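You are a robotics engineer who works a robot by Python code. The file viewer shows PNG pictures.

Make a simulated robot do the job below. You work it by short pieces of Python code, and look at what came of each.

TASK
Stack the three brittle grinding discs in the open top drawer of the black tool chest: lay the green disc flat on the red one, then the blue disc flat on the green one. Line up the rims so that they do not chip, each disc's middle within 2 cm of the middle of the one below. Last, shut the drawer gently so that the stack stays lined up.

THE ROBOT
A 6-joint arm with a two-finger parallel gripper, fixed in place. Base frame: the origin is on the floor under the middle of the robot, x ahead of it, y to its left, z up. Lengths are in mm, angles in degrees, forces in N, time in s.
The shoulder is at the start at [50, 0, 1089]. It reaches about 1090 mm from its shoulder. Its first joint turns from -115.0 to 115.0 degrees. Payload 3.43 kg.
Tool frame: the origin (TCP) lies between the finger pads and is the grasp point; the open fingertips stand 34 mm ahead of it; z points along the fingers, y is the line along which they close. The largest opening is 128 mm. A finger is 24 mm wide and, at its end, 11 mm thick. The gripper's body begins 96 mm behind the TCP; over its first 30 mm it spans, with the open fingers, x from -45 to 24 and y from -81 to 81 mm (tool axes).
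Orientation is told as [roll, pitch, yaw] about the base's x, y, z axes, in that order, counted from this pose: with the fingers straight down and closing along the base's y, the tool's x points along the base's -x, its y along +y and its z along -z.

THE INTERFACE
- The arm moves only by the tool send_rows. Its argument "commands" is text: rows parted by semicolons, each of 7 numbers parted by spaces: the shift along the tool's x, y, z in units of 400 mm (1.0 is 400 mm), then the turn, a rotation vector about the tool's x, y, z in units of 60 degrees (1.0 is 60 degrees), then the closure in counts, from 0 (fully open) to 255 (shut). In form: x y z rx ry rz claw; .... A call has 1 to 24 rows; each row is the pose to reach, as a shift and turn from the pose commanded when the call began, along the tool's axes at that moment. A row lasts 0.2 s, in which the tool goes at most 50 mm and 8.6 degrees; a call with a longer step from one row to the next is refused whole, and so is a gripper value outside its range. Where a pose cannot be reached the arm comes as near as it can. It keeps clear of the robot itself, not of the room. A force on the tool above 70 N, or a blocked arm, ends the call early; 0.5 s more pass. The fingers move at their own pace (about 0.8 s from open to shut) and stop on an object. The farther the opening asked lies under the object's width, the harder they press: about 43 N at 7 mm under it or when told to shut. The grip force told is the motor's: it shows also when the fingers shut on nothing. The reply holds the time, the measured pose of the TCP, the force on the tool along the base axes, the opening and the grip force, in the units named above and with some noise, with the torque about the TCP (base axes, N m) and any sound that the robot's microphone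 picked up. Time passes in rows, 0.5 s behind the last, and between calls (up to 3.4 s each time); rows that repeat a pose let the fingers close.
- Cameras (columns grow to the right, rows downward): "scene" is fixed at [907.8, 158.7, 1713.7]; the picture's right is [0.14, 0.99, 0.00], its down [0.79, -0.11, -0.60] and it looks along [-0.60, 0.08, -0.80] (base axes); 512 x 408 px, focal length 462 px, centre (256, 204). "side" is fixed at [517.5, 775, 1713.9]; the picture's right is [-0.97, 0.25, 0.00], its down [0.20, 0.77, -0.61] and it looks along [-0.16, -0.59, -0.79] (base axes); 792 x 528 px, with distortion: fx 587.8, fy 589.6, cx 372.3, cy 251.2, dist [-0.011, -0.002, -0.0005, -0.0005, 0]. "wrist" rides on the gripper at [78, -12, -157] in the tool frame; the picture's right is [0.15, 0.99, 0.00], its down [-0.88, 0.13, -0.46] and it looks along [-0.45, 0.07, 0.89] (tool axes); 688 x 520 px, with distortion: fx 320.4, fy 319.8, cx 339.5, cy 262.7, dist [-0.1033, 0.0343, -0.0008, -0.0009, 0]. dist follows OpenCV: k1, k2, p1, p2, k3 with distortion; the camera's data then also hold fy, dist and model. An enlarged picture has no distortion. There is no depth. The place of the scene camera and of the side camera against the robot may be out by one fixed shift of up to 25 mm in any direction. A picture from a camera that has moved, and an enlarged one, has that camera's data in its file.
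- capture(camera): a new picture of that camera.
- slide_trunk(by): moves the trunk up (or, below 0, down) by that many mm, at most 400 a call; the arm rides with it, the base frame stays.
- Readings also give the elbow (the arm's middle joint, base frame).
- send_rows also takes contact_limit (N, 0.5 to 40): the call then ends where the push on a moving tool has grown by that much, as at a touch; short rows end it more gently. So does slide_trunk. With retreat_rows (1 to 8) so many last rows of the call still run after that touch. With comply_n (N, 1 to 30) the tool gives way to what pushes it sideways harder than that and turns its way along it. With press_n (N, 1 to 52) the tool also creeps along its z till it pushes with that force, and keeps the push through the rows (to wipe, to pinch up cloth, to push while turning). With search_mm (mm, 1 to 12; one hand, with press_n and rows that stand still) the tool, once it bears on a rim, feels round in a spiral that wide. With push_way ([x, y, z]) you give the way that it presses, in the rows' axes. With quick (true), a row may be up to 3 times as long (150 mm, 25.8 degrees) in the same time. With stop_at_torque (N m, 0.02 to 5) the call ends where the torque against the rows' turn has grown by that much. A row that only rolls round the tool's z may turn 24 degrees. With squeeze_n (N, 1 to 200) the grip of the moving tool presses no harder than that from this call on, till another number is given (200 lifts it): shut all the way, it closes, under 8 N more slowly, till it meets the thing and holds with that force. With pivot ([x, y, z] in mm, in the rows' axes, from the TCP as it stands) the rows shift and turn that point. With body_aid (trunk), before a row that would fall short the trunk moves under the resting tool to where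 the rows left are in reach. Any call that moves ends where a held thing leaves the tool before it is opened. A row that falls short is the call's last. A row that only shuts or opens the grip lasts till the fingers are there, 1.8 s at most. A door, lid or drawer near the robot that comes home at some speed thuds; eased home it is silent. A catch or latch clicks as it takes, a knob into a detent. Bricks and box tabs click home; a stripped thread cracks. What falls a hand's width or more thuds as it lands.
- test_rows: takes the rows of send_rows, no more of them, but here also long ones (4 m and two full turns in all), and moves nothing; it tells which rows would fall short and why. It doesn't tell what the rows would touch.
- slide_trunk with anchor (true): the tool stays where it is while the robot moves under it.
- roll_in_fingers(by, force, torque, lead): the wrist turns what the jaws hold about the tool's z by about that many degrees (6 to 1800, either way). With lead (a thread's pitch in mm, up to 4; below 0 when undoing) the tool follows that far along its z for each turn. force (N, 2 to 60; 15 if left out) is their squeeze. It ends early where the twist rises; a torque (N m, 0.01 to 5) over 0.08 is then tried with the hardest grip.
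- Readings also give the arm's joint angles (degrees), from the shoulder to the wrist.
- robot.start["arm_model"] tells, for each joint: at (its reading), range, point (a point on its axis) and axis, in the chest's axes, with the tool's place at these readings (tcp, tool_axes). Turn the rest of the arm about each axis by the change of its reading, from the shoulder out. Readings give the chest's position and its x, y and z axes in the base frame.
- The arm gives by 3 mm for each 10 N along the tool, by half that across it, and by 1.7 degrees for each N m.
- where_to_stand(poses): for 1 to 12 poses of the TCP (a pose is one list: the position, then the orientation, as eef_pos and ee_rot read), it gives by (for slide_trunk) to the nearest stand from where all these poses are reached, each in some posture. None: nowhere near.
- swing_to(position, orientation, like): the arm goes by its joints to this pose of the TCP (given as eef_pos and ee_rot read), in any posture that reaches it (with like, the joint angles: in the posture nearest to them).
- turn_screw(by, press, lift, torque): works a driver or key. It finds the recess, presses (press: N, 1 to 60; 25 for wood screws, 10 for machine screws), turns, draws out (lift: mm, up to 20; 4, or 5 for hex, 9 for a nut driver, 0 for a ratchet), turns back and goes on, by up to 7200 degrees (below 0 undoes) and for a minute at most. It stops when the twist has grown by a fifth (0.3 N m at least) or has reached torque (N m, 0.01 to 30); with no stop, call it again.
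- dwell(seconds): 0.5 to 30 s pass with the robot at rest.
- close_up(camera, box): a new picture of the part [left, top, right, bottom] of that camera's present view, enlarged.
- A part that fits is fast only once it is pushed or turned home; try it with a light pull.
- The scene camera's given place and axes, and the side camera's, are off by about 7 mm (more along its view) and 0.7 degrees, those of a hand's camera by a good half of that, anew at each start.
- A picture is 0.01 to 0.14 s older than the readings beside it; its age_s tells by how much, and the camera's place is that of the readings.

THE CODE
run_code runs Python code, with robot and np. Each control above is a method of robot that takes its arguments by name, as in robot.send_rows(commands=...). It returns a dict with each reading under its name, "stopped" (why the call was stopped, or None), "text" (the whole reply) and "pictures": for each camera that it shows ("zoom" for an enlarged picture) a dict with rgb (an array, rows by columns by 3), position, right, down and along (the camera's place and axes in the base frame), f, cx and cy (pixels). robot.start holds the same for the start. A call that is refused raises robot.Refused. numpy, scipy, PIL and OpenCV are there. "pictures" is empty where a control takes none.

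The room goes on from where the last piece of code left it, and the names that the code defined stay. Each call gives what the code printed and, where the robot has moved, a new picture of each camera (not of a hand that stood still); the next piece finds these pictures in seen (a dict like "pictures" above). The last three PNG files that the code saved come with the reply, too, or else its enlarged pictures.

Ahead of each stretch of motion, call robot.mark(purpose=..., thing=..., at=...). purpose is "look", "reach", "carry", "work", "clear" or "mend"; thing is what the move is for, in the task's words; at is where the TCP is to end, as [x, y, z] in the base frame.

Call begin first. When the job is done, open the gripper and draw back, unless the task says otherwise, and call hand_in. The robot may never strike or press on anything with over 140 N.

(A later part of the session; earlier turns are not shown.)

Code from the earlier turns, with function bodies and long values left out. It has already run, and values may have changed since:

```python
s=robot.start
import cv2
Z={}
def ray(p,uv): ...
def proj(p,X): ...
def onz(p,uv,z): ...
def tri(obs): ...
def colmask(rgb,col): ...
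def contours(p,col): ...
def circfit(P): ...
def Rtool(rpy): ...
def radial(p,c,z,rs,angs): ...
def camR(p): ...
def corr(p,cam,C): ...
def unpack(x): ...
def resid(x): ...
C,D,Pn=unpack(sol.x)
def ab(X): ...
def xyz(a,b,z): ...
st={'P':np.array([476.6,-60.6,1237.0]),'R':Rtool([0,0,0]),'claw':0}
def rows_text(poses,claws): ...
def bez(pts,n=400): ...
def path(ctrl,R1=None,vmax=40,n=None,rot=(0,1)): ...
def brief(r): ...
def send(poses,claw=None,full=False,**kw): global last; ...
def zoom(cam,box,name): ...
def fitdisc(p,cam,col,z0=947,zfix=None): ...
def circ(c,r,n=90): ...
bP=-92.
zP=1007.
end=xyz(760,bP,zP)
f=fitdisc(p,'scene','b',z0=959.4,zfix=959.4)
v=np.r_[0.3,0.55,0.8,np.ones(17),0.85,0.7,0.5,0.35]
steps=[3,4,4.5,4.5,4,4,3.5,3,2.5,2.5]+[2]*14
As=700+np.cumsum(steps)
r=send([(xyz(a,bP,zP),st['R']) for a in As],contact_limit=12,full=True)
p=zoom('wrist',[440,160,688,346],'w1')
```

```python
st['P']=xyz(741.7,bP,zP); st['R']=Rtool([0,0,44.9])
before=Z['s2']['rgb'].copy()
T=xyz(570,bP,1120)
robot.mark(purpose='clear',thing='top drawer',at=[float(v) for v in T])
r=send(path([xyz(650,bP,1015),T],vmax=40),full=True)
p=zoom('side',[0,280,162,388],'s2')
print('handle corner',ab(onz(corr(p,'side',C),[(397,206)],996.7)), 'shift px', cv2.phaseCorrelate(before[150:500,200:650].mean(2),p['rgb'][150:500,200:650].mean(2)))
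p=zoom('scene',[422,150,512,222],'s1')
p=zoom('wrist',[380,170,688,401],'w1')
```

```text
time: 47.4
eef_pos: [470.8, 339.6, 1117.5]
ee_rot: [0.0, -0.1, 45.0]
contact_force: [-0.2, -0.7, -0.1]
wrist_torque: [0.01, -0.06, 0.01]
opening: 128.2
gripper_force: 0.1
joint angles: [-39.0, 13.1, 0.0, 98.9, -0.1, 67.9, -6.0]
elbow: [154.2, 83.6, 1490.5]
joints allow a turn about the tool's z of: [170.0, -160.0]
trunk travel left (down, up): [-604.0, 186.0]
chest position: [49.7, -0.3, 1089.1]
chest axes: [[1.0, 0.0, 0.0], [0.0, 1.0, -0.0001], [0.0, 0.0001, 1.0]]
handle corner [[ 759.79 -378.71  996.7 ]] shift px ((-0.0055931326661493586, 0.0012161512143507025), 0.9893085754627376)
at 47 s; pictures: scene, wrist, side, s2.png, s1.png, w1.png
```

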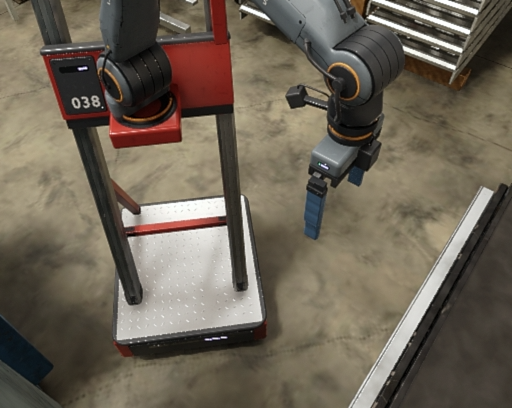

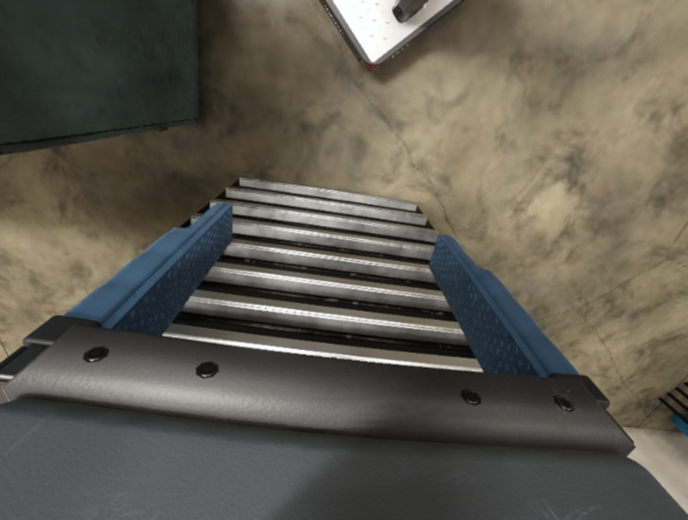

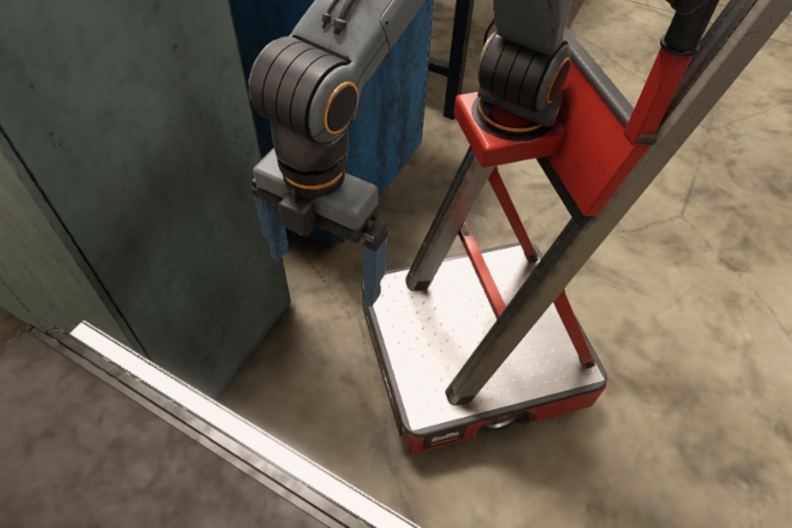

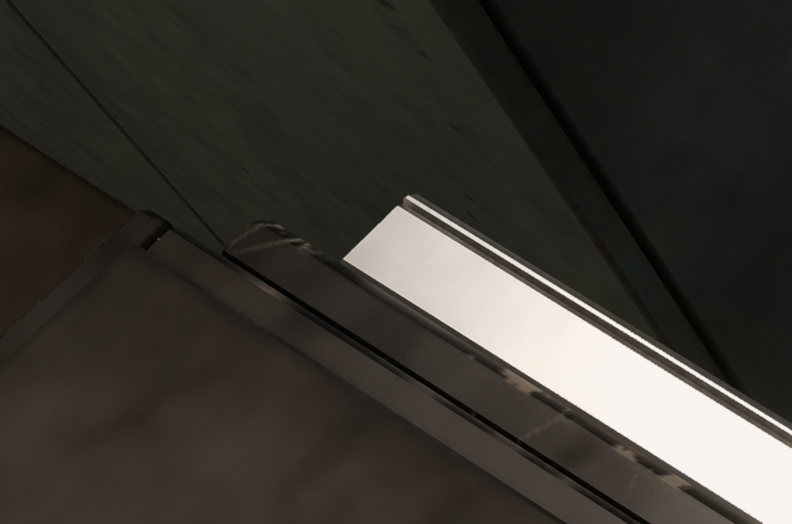

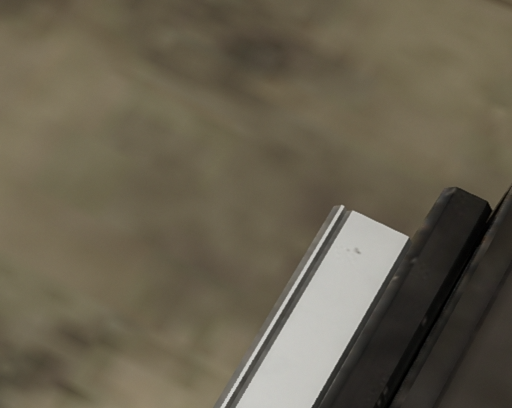

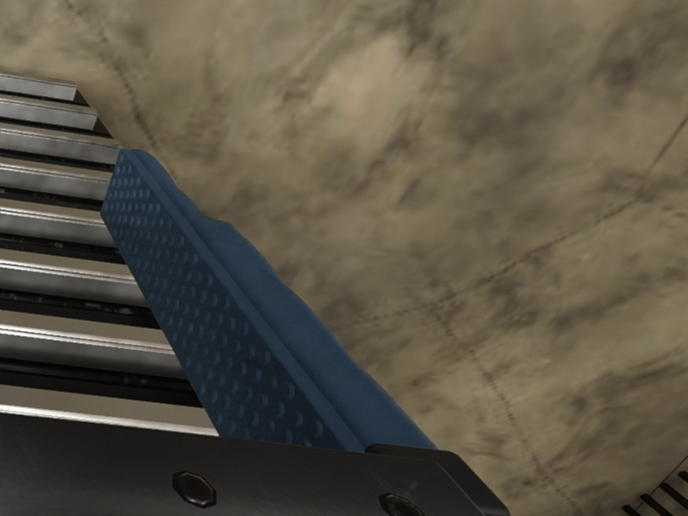

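Request:
hand_in()

```text
Handed in.
```

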